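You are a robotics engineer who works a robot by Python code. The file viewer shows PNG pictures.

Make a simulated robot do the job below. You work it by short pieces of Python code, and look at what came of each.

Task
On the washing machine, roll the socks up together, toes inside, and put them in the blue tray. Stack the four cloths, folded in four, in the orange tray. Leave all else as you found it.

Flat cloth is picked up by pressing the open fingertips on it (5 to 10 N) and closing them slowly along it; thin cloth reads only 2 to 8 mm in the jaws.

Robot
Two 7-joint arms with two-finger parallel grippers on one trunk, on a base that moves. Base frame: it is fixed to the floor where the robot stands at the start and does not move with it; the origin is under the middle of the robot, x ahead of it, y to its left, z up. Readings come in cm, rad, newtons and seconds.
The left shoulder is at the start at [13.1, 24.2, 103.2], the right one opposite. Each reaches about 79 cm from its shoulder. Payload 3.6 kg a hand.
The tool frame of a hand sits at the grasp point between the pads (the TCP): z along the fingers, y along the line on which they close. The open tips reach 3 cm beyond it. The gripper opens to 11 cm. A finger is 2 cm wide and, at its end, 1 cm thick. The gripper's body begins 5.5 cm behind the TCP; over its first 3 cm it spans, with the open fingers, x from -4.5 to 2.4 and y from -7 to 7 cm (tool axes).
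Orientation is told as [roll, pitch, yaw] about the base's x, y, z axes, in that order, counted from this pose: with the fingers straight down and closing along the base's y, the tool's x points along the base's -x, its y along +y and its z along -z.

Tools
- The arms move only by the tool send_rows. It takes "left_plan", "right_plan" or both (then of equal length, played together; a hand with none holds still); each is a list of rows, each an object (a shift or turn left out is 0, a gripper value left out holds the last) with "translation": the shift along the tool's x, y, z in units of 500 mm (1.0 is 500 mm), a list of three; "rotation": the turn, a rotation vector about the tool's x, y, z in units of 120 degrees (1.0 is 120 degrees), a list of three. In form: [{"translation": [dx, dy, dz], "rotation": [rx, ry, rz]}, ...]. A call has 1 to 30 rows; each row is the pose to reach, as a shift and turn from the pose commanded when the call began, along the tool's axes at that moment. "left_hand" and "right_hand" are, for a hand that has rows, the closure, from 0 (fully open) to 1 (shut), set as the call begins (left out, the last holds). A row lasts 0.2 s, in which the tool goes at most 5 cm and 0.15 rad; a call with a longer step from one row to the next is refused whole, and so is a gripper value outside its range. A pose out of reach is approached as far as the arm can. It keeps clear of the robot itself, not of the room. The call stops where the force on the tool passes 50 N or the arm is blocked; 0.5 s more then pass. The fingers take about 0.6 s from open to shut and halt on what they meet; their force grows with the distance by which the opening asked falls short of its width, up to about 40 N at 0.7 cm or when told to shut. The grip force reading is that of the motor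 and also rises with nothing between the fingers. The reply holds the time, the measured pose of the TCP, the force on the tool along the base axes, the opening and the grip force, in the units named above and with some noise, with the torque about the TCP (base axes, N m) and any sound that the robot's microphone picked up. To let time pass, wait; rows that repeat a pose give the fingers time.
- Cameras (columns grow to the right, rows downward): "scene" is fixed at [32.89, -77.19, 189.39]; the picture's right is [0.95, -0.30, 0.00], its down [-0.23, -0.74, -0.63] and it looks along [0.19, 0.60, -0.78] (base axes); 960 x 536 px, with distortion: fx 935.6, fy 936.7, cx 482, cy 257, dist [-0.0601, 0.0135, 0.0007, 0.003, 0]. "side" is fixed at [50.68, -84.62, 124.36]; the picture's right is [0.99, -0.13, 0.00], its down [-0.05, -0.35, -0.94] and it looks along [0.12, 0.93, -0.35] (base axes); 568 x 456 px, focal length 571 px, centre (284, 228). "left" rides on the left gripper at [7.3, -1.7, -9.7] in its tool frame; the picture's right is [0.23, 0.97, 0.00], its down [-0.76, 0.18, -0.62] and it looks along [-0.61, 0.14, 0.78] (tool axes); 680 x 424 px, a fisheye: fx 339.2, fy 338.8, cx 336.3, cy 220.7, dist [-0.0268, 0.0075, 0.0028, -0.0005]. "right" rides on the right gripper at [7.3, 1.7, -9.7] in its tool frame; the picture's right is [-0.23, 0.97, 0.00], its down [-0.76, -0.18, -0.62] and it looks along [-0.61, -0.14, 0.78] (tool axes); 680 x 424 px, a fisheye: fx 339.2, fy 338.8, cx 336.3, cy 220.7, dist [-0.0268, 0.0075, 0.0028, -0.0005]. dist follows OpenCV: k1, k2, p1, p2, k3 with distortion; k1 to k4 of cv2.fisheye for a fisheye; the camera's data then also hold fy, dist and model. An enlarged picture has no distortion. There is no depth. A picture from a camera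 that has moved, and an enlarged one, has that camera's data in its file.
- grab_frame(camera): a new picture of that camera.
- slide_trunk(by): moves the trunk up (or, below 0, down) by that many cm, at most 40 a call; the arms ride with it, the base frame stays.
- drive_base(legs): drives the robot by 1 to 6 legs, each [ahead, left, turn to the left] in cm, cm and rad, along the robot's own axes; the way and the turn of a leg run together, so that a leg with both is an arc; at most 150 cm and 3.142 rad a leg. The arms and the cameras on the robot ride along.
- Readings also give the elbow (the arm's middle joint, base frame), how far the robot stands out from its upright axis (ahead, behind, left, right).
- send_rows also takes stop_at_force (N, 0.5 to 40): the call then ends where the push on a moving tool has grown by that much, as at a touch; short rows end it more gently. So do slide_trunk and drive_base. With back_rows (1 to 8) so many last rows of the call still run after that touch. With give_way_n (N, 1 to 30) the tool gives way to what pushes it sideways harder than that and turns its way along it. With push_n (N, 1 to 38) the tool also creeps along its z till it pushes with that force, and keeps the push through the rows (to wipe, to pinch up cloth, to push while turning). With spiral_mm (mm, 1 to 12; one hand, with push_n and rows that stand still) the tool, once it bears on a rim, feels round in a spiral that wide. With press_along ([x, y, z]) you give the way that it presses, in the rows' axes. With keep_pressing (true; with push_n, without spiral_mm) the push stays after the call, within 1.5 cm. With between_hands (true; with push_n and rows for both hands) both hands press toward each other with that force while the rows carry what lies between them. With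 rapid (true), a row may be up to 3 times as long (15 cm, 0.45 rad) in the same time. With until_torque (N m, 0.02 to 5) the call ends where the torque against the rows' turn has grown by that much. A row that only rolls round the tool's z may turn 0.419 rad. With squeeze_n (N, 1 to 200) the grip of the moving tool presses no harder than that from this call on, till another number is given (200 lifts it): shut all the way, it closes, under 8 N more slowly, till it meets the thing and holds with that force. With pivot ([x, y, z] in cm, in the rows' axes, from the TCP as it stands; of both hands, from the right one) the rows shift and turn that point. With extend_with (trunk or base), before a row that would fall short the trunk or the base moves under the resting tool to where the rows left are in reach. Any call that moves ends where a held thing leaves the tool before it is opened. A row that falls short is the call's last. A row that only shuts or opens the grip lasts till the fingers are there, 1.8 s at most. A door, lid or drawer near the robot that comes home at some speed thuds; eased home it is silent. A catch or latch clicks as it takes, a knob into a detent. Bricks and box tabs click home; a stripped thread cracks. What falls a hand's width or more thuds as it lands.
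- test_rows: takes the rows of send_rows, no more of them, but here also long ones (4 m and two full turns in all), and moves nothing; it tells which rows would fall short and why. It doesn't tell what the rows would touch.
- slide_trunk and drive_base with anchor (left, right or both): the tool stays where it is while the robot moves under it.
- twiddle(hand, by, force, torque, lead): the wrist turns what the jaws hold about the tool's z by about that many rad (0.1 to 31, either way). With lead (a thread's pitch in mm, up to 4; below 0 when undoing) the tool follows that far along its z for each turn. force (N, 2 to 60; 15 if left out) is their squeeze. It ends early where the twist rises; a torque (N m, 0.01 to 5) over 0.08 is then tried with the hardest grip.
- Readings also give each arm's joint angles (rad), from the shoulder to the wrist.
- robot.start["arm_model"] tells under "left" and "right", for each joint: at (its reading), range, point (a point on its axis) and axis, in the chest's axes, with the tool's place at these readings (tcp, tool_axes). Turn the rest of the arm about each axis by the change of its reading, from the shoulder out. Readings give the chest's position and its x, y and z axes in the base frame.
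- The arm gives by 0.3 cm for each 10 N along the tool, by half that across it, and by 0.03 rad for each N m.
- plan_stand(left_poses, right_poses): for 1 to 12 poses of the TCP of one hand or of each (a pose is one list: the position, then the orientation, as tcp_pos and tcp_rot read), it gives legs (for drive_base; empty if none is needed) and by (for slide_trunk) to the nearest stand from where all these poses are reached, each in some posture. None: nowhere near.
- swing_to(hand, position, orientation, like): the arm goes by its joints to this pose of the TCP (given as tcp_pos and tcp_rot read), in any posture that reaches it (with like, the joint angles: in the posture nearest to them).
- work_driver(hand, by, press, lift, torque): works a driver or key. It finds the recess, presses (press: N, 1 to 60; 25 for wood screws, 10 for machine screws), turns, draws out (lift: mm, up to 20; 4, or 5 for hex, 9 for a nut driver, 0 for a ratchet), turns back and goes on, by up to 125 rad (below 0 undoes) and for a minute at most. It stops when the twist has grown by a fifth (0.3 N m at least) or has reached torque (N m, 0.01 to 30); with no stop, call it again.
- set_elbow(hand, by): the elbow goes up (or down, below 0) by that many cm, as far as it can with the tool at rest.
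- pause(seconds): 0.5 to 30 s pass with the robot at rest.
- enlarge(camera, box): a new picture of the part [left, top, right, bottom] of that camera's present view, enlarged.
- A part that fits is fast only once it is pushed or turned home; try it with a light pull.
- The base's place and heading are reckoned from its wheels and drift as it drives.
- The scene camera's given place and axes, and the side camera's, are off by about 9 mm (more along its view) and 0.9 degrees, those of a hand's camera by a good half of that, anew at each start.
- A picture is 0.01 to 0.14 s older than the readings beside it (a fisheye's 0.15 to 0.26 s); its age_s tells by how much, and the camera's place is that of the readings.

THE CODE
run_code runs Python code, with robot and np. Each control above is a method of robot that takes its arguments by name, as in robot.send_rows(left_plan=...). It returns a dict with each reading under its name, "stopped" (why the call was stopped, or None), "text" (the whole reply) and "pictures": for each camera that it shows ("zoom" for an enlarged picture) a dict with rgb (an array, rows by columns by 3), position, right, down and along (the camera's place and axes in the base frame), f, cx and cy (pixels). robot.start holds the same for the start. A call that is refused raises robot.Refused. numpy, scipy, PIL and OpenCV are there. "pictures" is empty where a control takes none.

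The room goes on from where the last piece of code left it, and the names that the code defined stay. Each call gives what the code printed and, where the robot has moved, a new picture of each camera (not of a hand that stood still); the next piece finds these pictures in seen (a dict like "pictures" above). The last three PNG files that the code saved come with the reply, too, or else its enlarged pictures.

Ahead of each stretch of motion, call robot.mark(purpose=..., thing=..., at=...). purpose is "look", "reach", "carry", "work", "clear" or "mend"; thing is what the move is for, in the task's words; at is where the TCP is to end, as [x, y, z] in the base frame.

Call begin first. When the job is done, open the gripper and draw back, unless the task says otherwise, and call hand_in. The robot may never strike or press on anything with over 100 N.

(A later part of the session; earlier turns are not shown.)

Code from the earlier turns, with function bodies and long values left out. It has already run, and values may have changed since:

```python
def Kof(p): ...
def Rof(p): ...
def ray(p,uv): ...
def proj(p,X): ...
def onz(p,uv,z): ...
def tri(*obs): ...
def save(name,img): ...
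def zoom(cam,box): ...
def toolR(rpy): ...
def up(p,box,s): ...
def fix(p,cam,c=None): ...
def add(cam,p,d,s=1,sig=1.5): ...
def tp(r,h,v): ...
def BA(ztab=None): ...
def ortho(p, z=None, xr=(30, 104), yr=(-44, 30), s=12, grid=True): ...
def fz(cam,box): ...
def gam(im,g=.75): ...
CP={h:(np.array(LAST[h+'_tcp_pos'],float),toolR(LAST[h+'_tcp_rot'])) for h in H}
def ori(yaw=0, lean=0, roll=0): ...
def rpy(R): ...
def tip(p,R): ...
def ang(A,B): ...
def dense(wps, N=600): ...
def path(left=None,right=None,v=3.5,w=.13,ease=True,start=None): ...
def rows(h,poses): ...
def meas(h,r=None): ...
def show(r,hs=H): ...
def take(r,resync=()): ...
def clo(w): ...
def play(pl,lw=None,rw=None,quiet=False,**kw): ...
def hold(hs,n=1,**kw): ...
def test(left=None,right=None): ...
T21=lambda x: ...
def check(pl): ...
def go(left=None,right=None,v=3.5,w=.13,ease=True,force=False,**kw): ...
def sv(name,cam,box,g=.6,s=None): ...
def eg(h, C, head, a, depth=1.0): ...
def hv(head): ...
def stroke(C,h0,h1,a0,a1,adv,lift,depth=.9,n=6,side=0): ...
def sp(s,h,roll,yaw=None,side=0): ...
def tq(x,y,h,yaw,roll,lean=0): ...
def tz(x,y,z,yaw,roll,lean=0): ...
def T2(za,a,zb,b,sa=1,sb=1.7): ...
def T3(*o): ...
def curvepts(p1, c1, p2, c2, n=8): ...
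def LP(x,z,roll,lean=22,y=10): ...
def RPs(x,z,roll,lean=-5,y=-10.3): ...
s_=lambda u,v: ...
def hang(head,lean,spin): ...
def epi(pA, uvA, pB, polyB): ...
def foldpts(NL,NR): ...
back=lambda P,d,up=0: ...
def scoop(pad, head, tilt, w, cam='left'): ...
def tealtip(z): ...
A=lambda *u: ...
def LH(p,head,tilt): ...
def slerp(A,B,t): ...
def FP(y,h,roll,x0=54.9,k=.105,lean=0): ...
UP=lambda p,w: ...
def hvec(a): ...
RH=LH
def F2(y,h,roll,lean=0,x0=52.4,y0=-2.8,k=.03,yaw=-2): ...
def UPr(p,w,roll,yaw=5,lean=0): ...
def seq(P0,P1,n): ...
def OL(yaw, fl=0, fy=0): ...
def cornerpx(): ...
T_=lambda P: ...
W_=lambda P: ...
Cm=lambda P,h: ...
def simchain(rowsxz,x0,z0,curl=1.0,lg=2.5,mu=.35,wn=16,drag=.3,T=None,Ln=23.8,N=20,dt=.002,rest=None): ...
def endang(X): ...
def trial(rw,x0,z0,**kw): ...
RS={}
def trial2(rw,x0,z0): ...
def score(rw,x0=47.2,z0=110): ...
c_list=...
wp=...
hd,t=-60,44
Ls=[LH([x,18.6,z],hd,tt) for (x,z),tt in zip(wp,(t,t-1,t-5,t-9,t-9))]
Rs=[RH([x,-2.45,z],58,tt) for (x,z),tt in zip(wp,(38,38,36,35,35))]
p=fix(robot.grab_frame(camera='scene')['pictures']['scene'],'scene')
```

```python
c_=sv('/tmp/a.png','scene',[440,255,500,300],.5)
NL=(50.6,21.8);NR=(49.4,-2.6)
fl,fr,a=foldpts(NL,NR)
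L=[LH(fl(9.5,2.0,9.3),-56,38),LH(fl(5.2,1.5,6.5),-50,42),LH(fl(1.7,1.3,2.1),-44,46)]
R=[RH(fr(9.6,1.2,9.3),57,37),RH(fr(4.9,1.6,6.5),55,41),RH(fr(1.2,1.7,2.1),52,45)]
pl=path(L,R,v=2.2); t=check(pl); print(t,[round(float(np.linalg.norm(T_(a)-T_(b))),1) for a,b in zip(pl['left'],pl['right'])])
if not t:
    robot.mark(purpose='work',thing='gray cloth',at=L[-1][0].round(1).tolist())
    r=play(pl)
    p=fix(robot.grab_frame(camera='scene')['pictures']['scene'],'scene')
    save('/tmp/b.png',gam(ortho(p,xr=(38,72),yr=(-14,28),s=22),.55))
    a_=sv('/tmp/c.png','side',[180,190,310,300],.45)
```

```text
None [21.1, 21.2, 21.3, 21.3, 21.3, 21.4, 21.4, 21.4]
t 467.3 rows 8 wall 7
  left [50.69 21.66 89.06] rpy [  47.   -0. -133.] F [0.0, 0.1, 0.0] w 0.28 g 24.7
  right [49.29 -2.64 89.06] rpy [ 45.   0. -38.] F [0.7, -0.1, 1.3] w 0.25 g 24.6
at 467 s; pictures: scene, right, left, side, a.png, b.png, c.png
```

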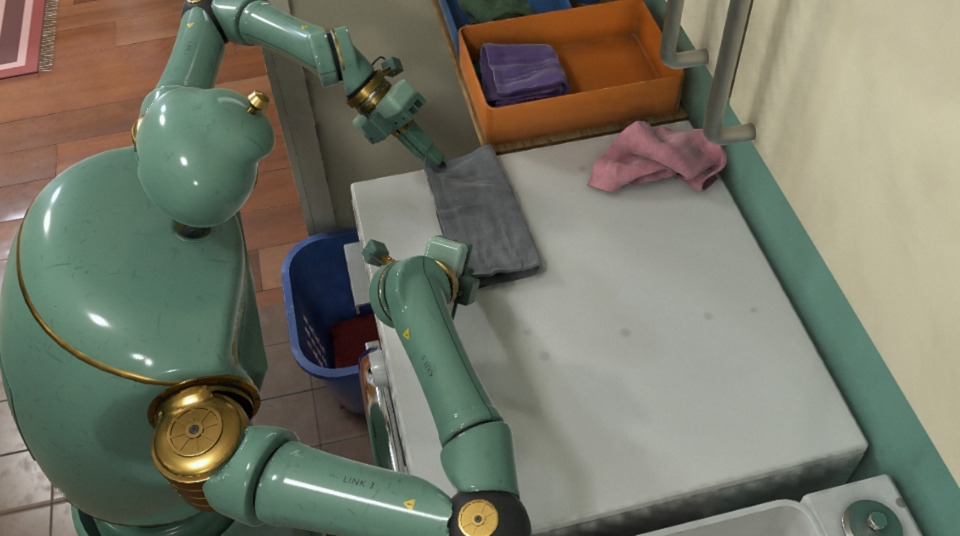

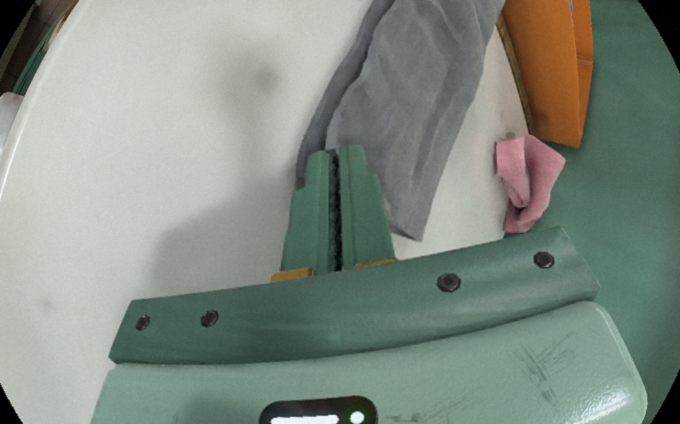

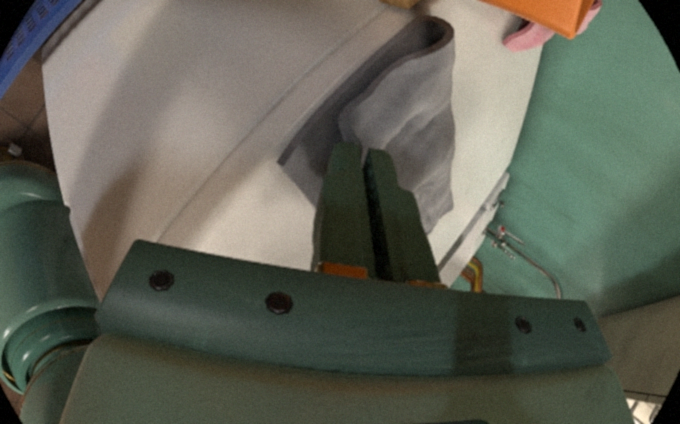

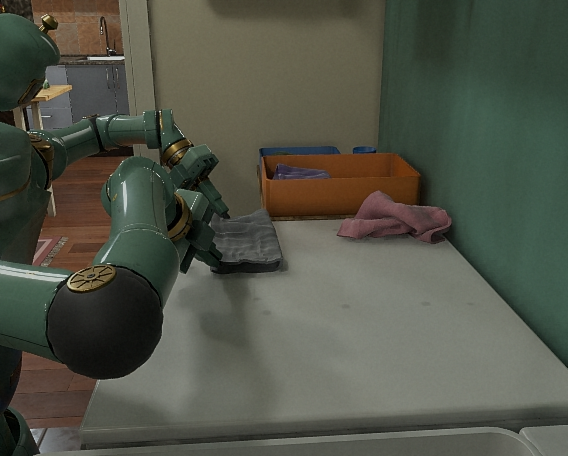

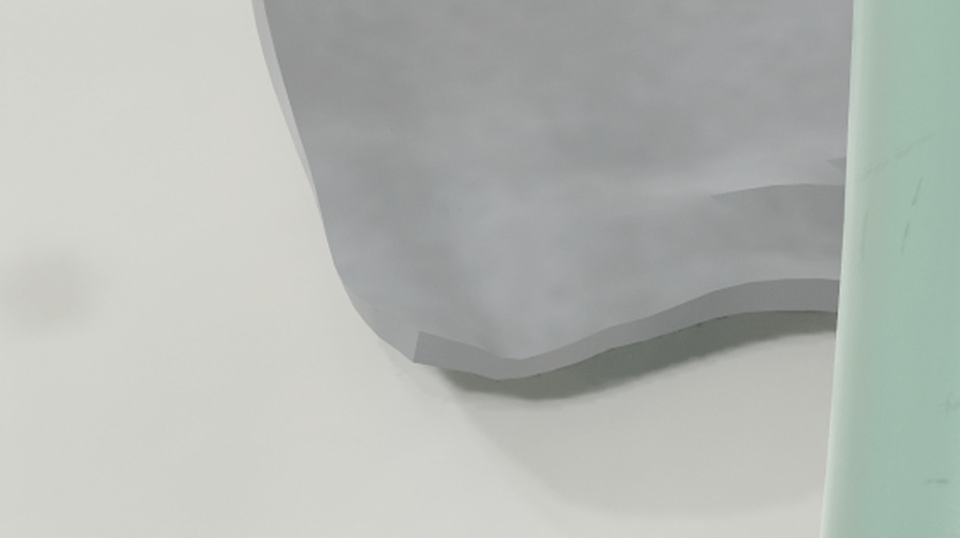

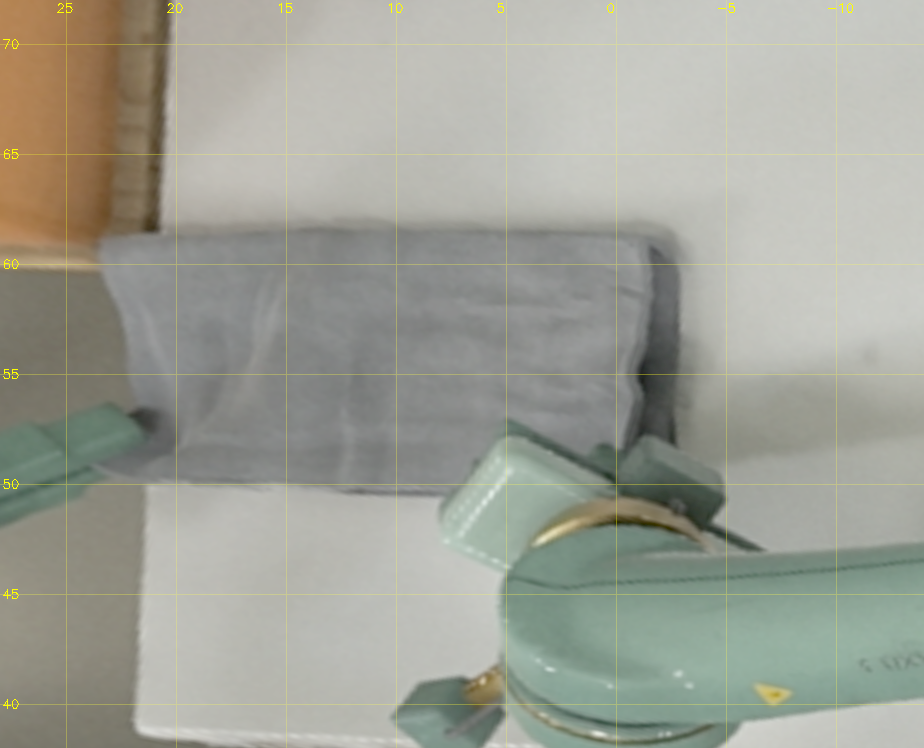

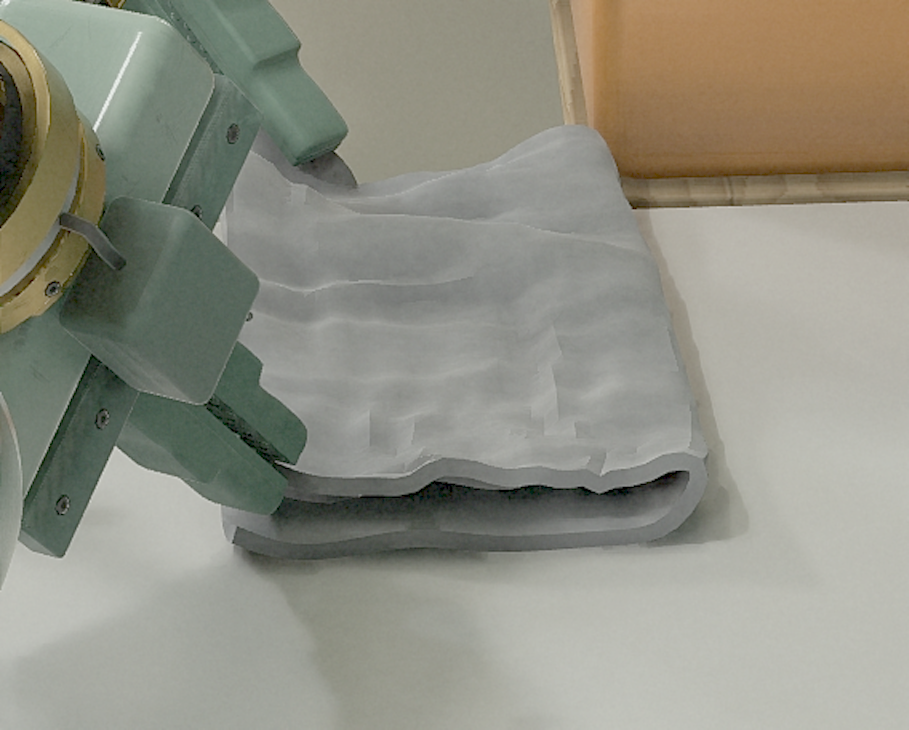

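```python
PL,PR=CP['left'],CP['right']
robot.mark(purpose='clear',thing='gray cloth',at=back(PL,4.5,.6)[0].round(1).tolist())
r=play({'left':[back(PL,0.0,.35),back(PL,.5,.6)],'right':[back(PR,0,.35),back(PR,.5,.6)]},lw=2.6,rw=2.6,squeeze_n=200)
r=go(left=[back(PL,4.8,.6)],right=[back(PR,5,.6)],v=2.5,lw=4.6,rw=3.2)
p=fix(robot.grab_frame(camera='scene')['pictures']['scene'],'scene')
save('/tmp/b.png',gam(ortho(p,xr=(38,72),yr=(-14,28),s=22),.55))
a_=sv('/tmp/c.png','side',[180,190,310,300],.45)
b_=sv('/tmp/a.png','right',[230,0,470,200],.5,1.3)
```

```text
t 468.2 rows 2 wall 2
  left [50.4  21.89 90.02] rpy [  47.   -0. -133.] F [-0.3, 0.2, -0.6] w 2.6 g 0.2
  right [49.14 -2.93 89.95] rpy [ 45.   0. -38.] F [0.5, 0.0, 1.2] w 2.57 g 0.0
t 469.2 rows 3 wall 2
  left [48.2  24.05 92.97] rpy [  47.   -0. -133.] F [-0.1, 0.3, -0.2] w 4.59 g 0.1
  right [47.15 -5.49 93.17] rpy [ 45.   0. -38.] F [0.4, 0.1, 1.1] w 3.16 g 0.0
at 469 s; pictures: scene, right, left, side, b.png, c.png, a.png
```

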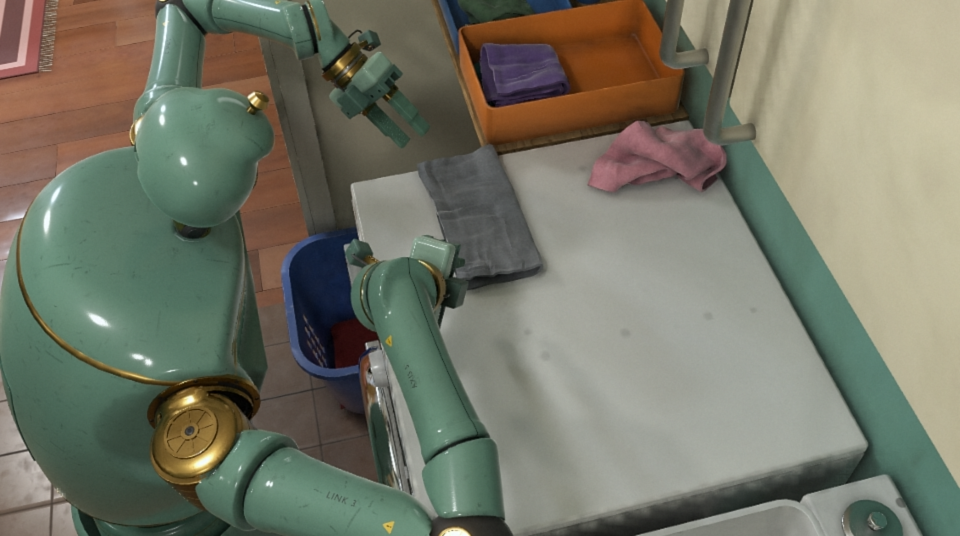

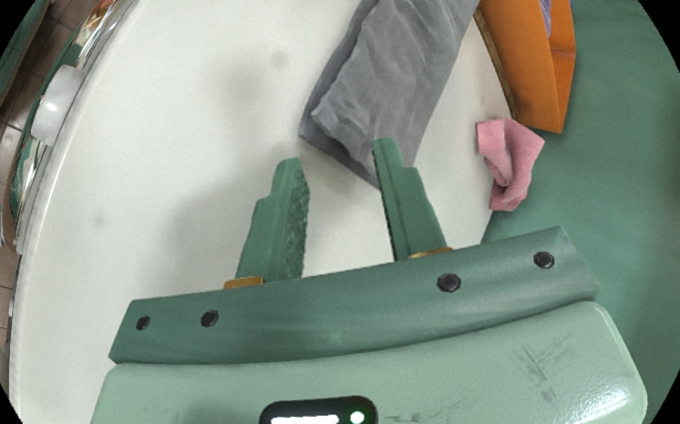

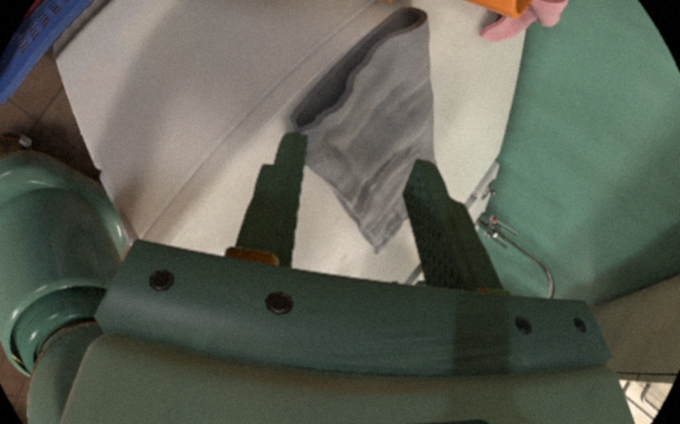

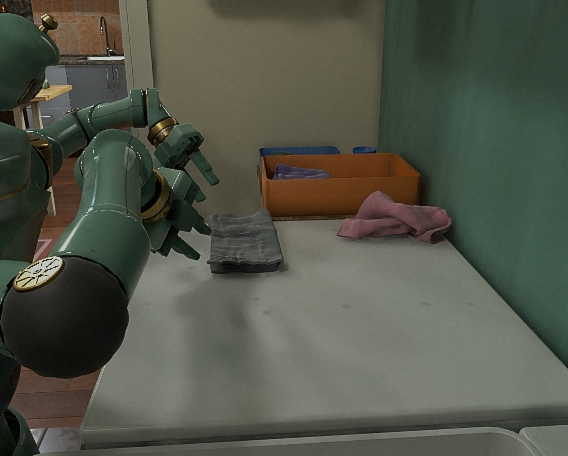

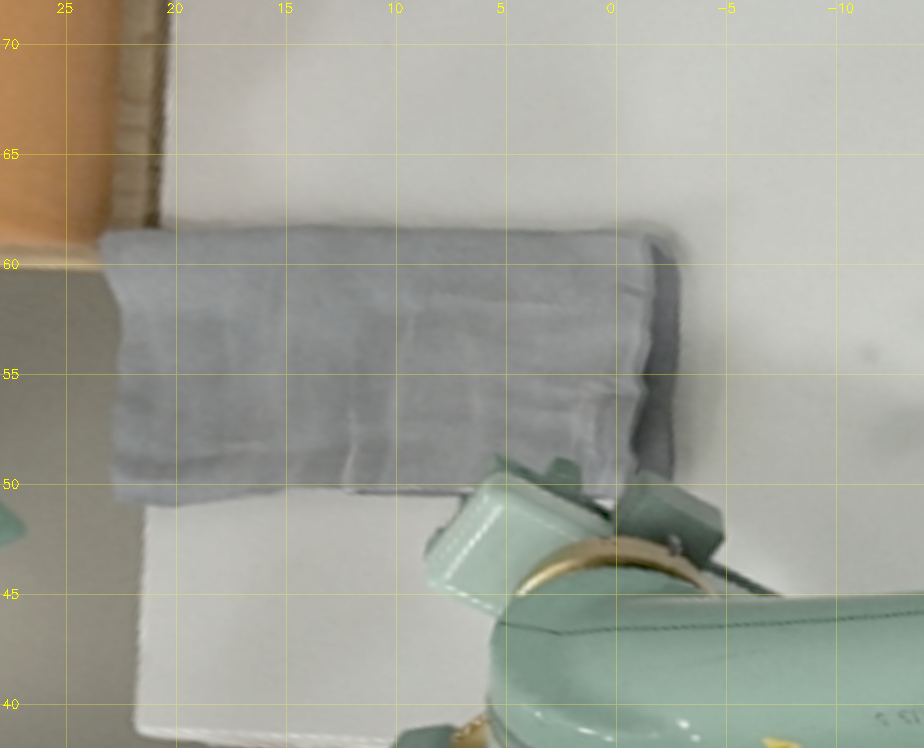

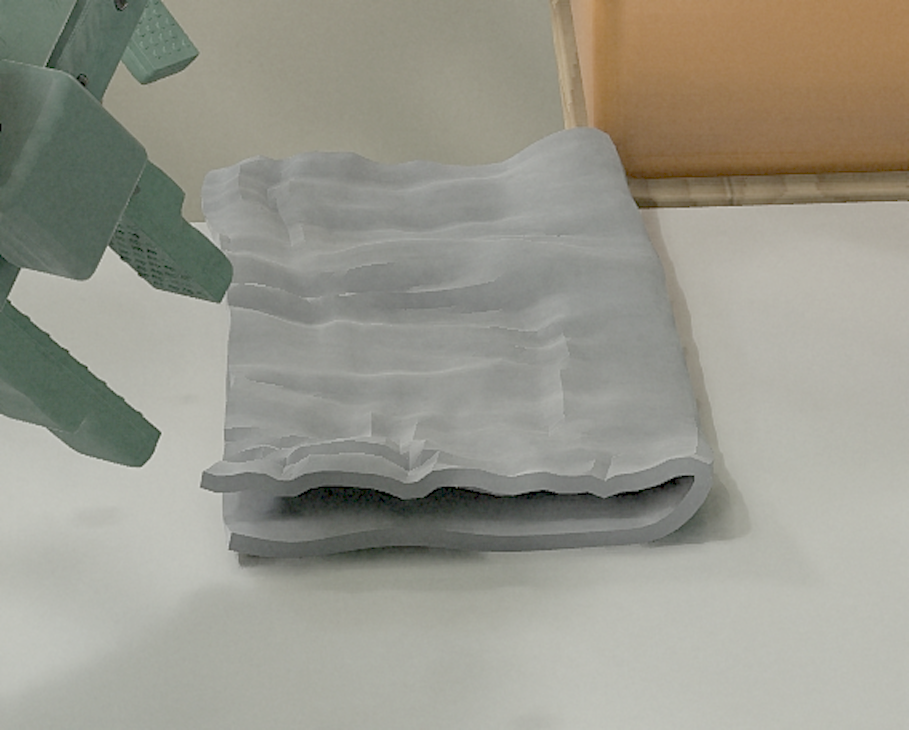

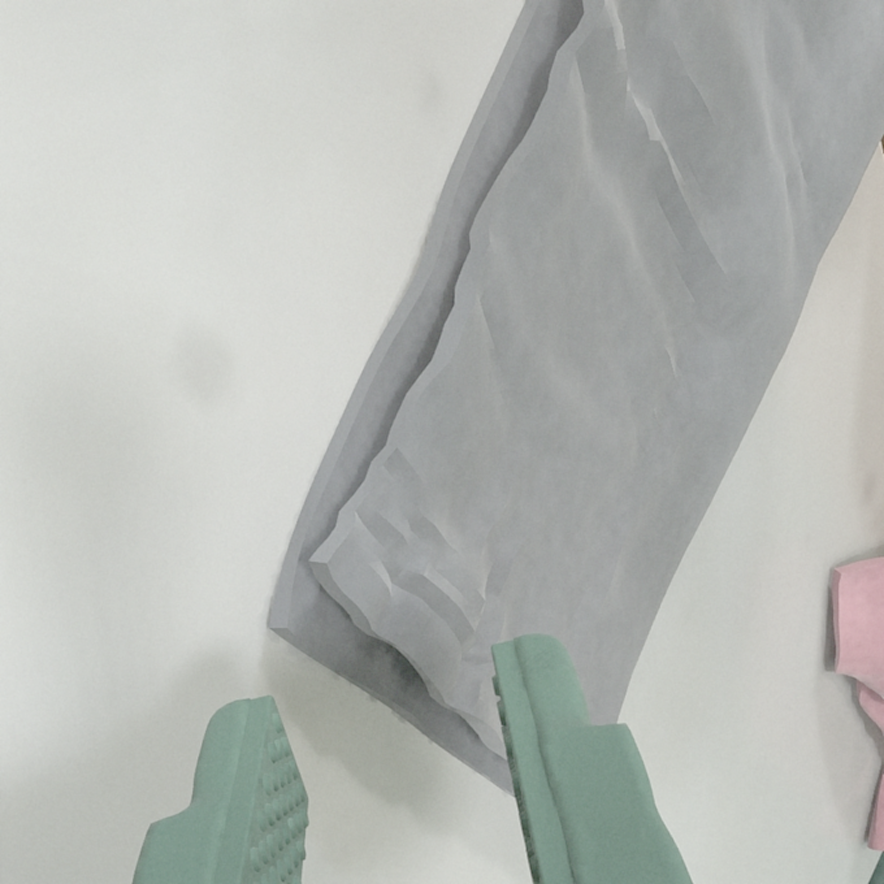

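```python
pk=sv('/tmp/a.png','right',[460,100,570,220],.7,1.3)
Rp=ori(-1,0,6)
L=[tip([51,19.5,96],ori(-106,0,30)),tip([52.8,10,97],ori(-55,0,14)),tip([53.2,.3,93.5],ori(-9,0,7)),tip([53.2,-1.2,89.8],Rp)]
R=[RH([46,-10,95.5],48,38),RH([44,-19,97.5],42,30),RH([43,-25.5,98],36,24),RH([43,-27.5,98],34,22)]
robot.mark(purpose='reach',thing='gray cloth',at=[53.2,-1.5,88.4])
r=go(left=L,right=R,v=4,w=.145)
pL=fix(robot.grab_frame(camera='left')['pictures']['left'],'left')
save('/tmp/b.png',gam(ortho(pL,xr=(44,66),yr=(-12,24),s=24),.5))
a_=sv('/tmp/c.png','side',[180,200,310,300],.45)
```

```text
t 473.3 rows 18 wall 4
  left [53.33 -1.79 93.1 ] rpy [ 5. -0. -0.] F [-0.2, 0.1, 0.1] w 4.59 g 0.1
  right [ 42.03 -28.18 100.69] rpy [ 22.  -0. -56.] F [0.4, -0.3, 0.1] w 3.16 g 0.1
at 473 s; pictures: scene, right, left, side, a.png, b.png, c.png
```

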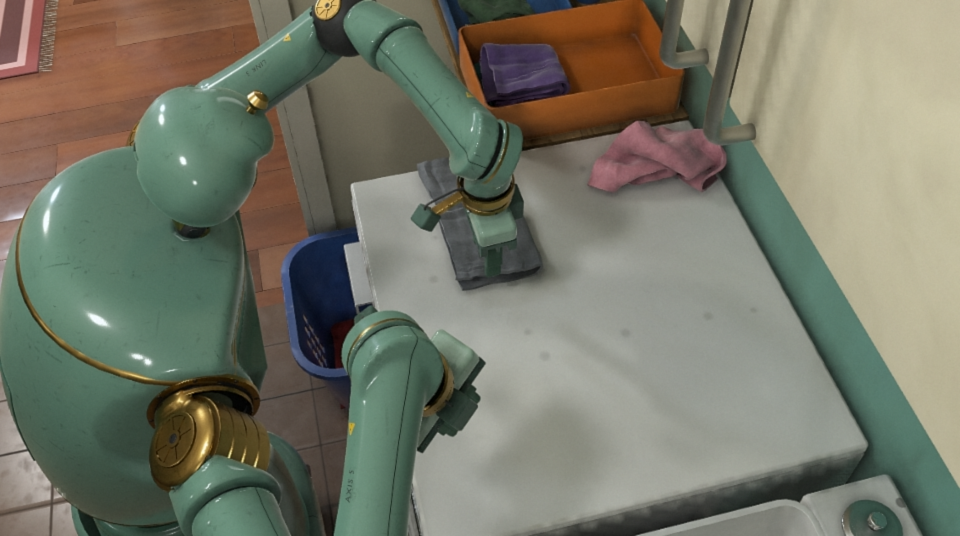

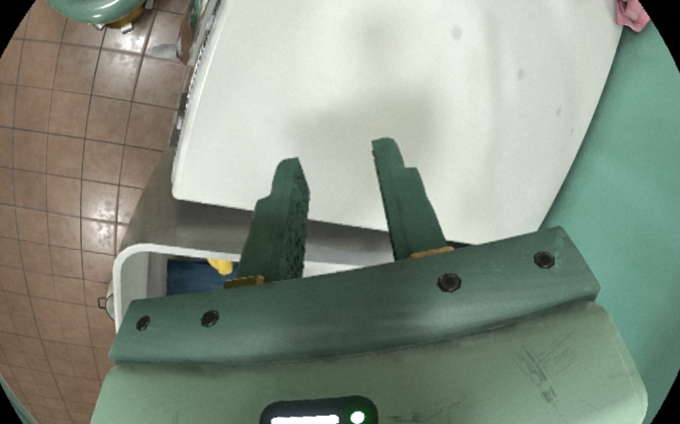

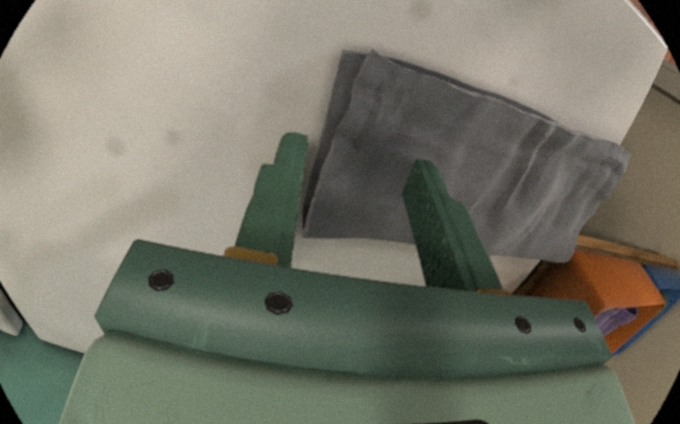

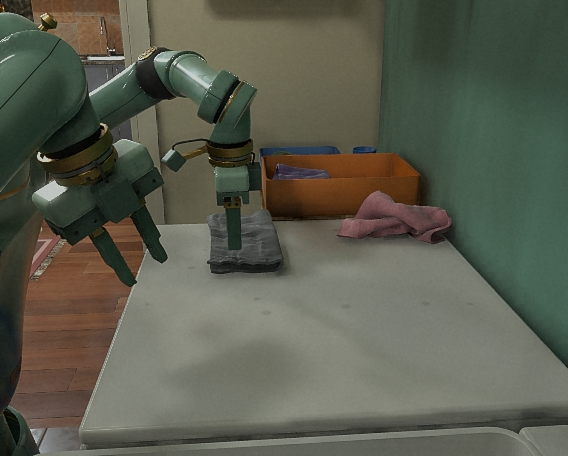

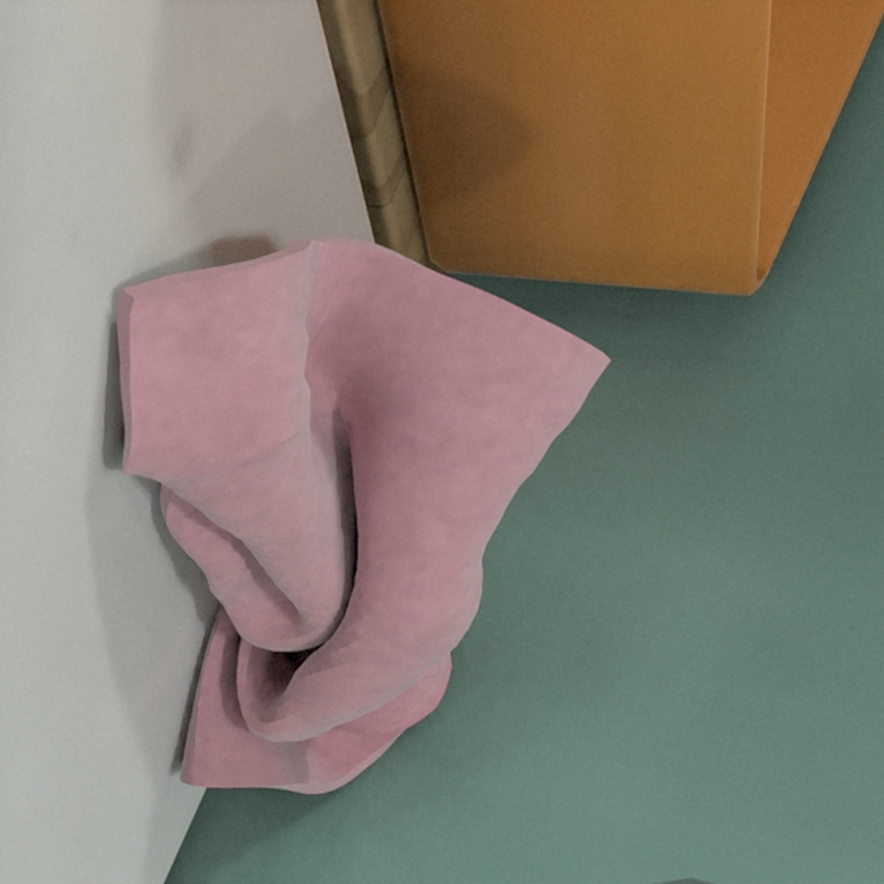

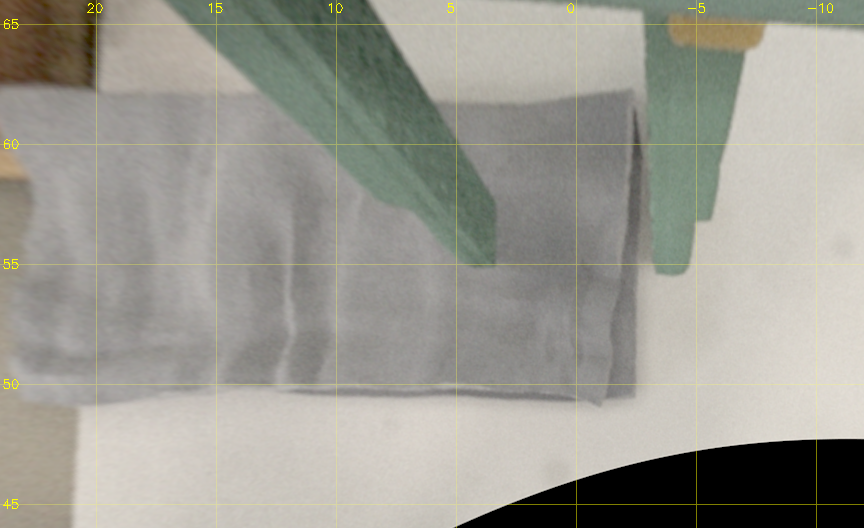

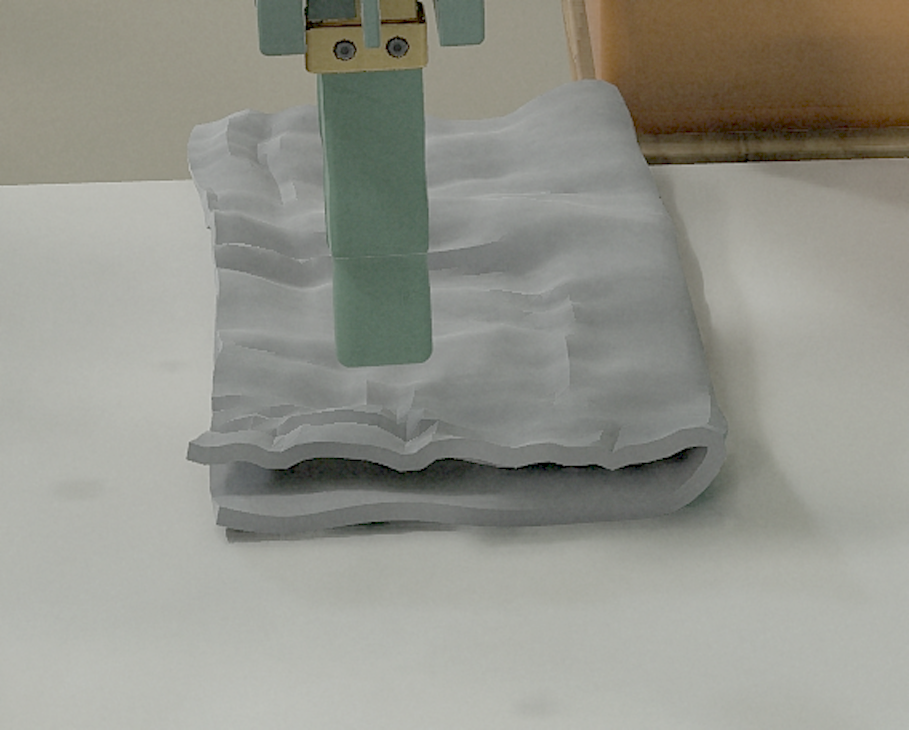

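```python
r=go(left=[tip([53.2,-.95,85.9],Rp)],v=2)
r=play({'left':[tip([53.2,-.95,85.35],Rp)]*3},push_n=6)
r=hold(['left'],5,lw=0,push_n=6,squeeze_n=22)
a_=sv('/tmp/c.png','side',[180,200,310,300],.45)
l_=sv('/tmp/b.png','left',[220,40,480,260],.5)
p=fix(robot.grab_frame(camera='scene')['pictures']['scene'],'scene')
save('/tmp/a.png',gam(ortho(p,xr=(38,72),yr=(-14,28),s=22),.55))
```

```text
t 474.2 rows 3 wall 1
  left [53.37 -1.56 89.13] rpy [ 5. -0. -1.] F [0.0, 0.2, 0.2] w 4.59 g 0.0
t 475.2 rows 3 wall 2
  left [53.39 -1.56 88.14] rpy [ 5. -0. -1.] F [0.7, 0.1, 3.8] w 4.59 g 0.3
t 478.2 rows 5 wall 11
  left [53.37 -1.5  88.22] rpy [ 5. -0. -0.] F [0.8, -0.1, 6.0] w 0.68 g 25.4
at 478 s; pictures: scene, left, side, c.png, b.png, a.png
```

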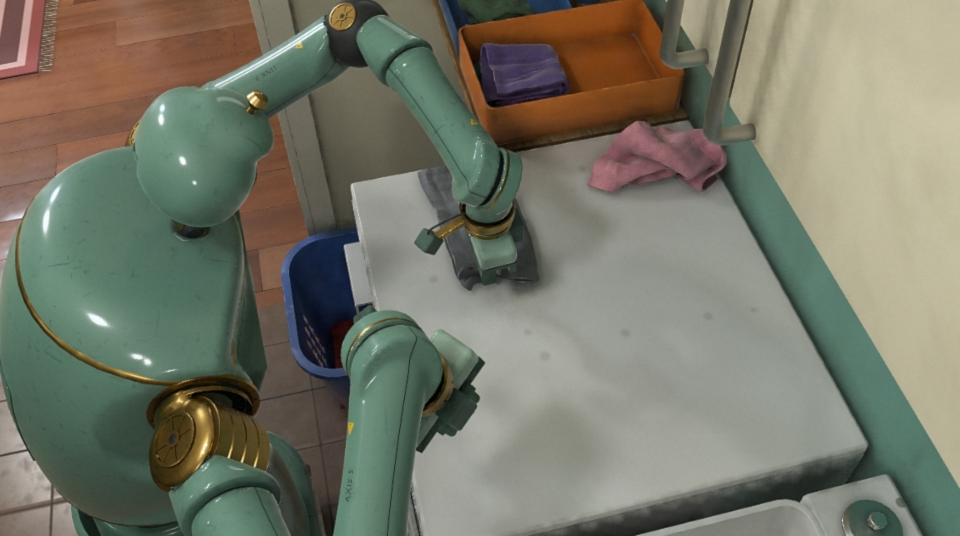

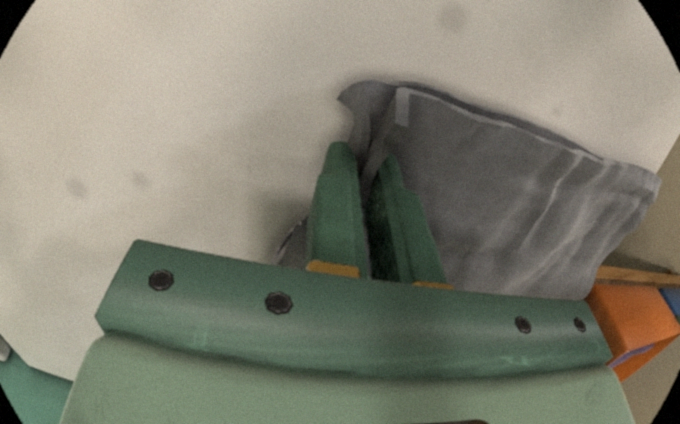

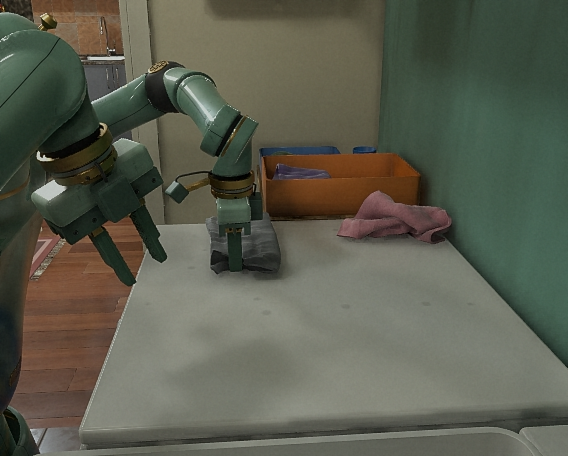

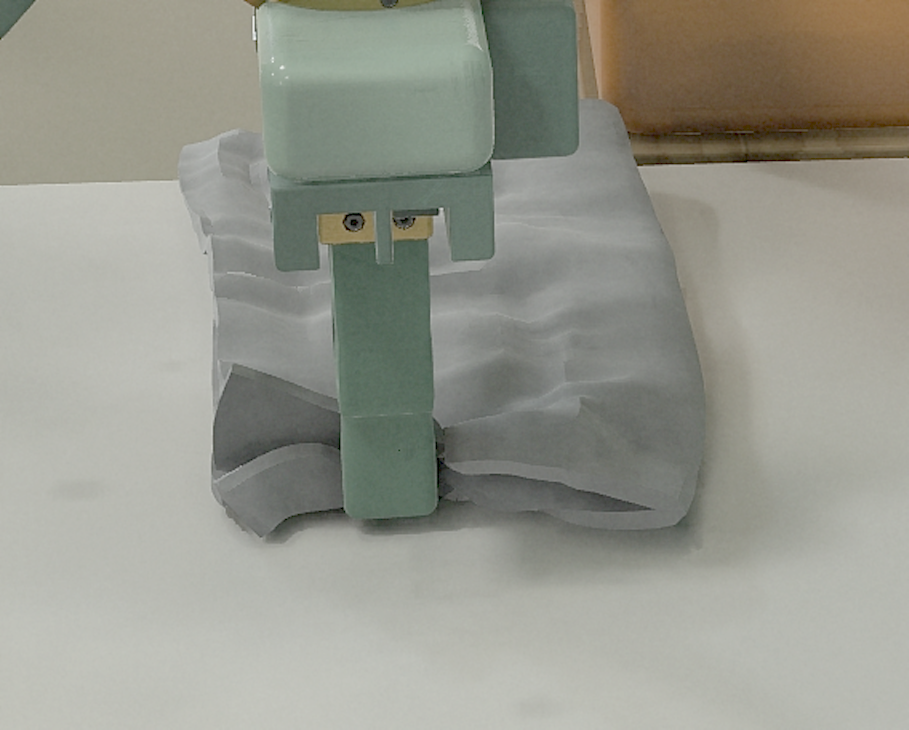

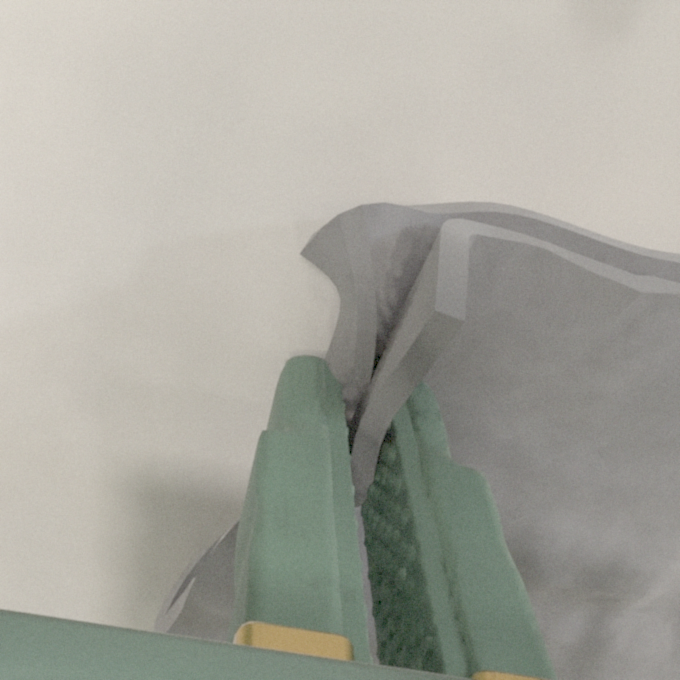

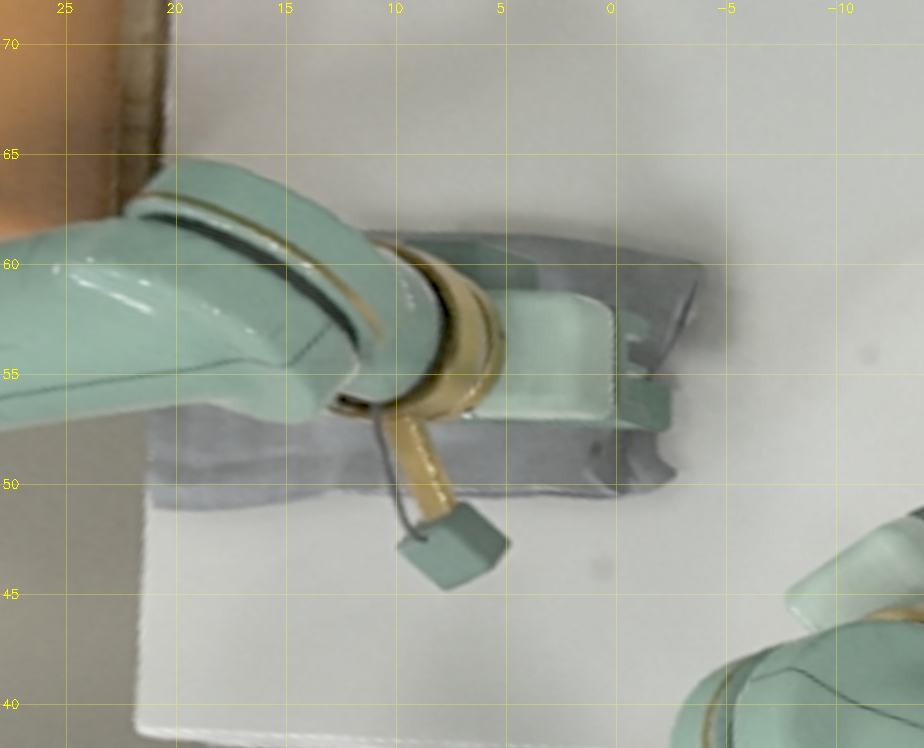

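```python
y0=-1.2
G2=lambda y,h,roll,lean=0: F2(y,h,roll,lean,x0=53.3,y0=y0,k=0,yaw=-1)
L=[G2(y0+1,4.5,10),G2(y0+4,8.8,4),G2(y0+8.7,10.3,-14,1),G2(y0+13.4,7.9,-30,2),G2(15.1,5.5,-38,3),G2(16.7,3.0,-43,3)]
robot.mark(purpose='work',thing='gray cloth',at=L[-1][0].round(1).tolist())
r=go(left=L,v=2.2)
a_=sv('/tmp/a.png','side',[180,180,310,290],.45)
l_=sv('/tmp/b.png','left',[220,10,520,260],.5)
```

```text
t 481.7 rows 15 wall 15
  left [53.1  18.81 89.75] rpy [-44.  -3.  -1.] F [-0.1, -0.1, 0.1] w 0.65 g 24.7
at 482 s; pictures: scene, left, side, a.png, b.png
```

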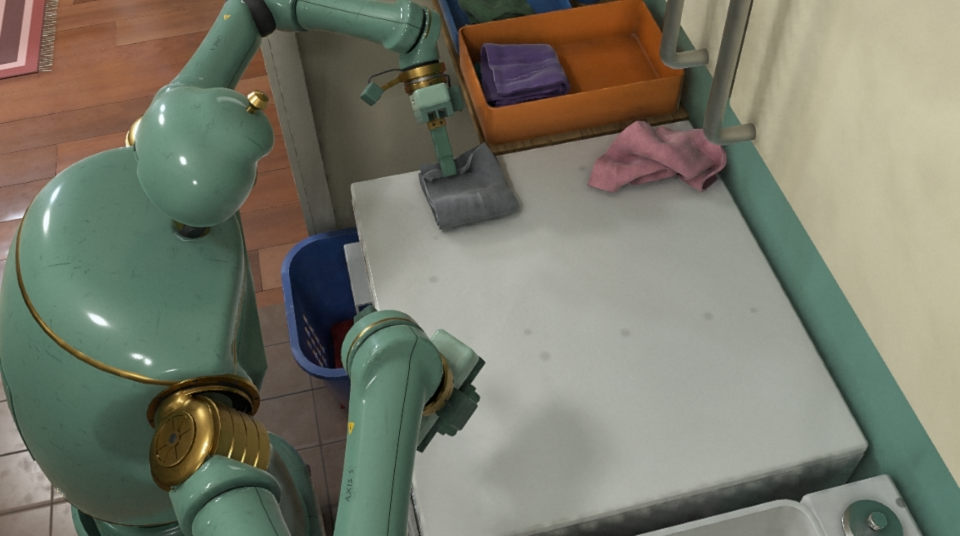

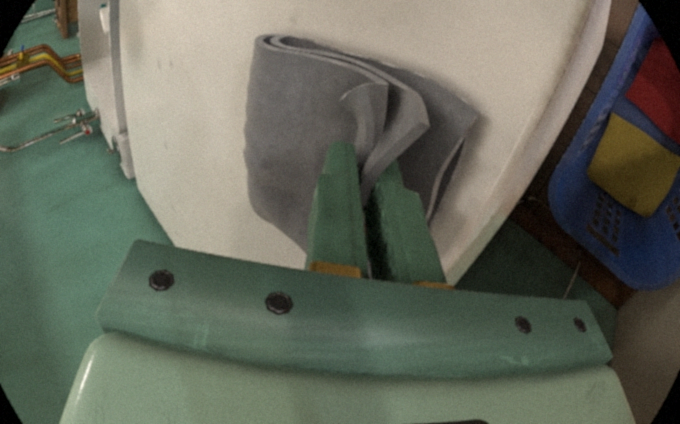

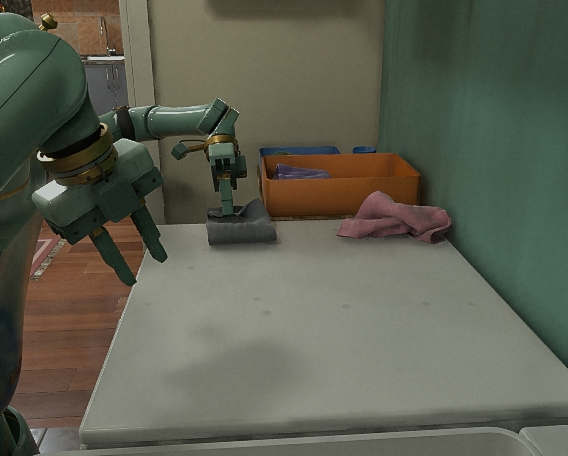

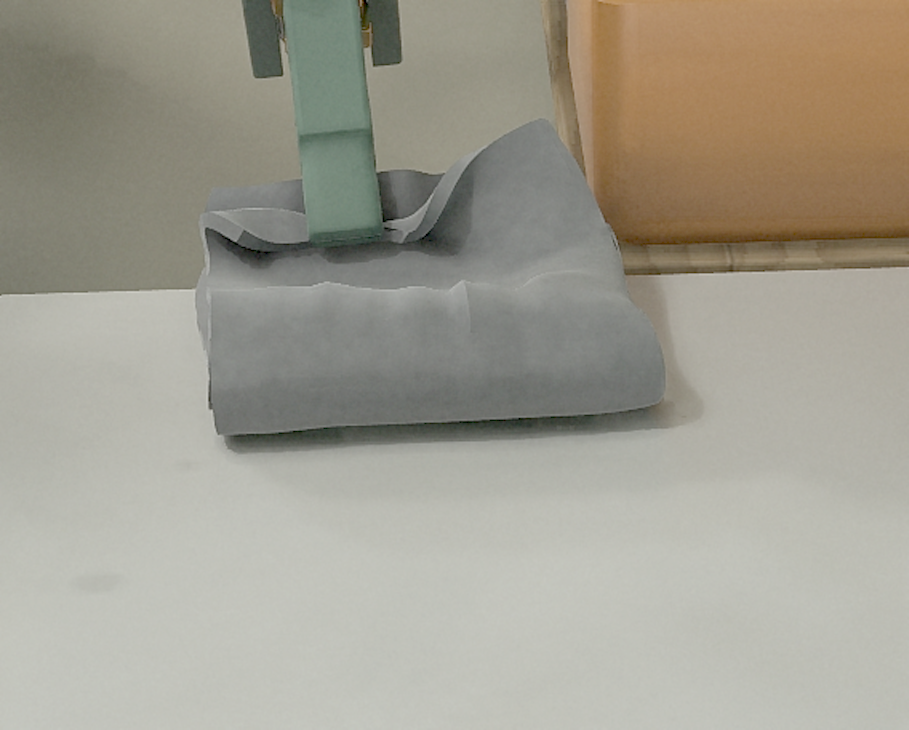

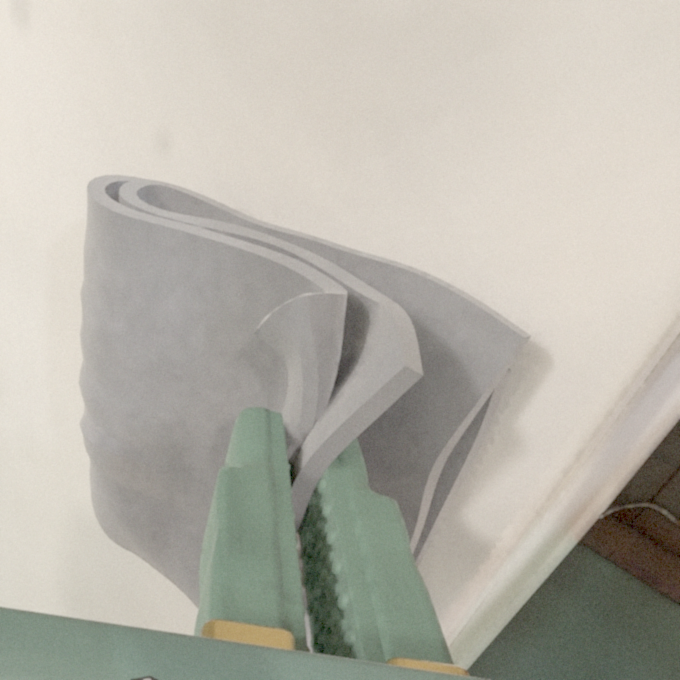

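```python
robot.mark(purpose='clear',thing='gray cloth',at=G2(22,5.6,-48,2)[0].round(1).tolist())
r=play({'left':[G2(17.0,3.3,-43,3),G2(17.7,3.8,-43,3)]},lw=3.6,squeeze_n=200)
r=go(left=[F2(22.0,5.5,-48,1,x0=52.8,k=0,yaw=2)],v=2,lw=7.0)
p=fix(robot.grab_frame(camera='scene')['pictures']['scene'],'scene')
save('/tmp/c.png',gam(ortho(p,z=86.5,xr=(42,68),yr=(-2,28),s=28),.55))
a_=sv('/tmp/a.png','side',[180,180,310,290],.45)
l_=sv('/tmp/b.png','left',[170,0,470,260],.5)
```

```text
t 482.4 rows 2 wall 3
  left [53.06 19.83 90.59] rpy [-44.  -3.  -1.] F [-0.3, -0.1, -0.2] w 3.56 g 0.0
t 483.5 rows 4 wall 2
  left [52.42 24.32 92.04] rpy [-49.  -1.   2.] F [-0.2, 0.2, 0.0] w 6.94 g 0.0
at 484 s; pictures: scene, left, side, c.png, a.png, b.png
```

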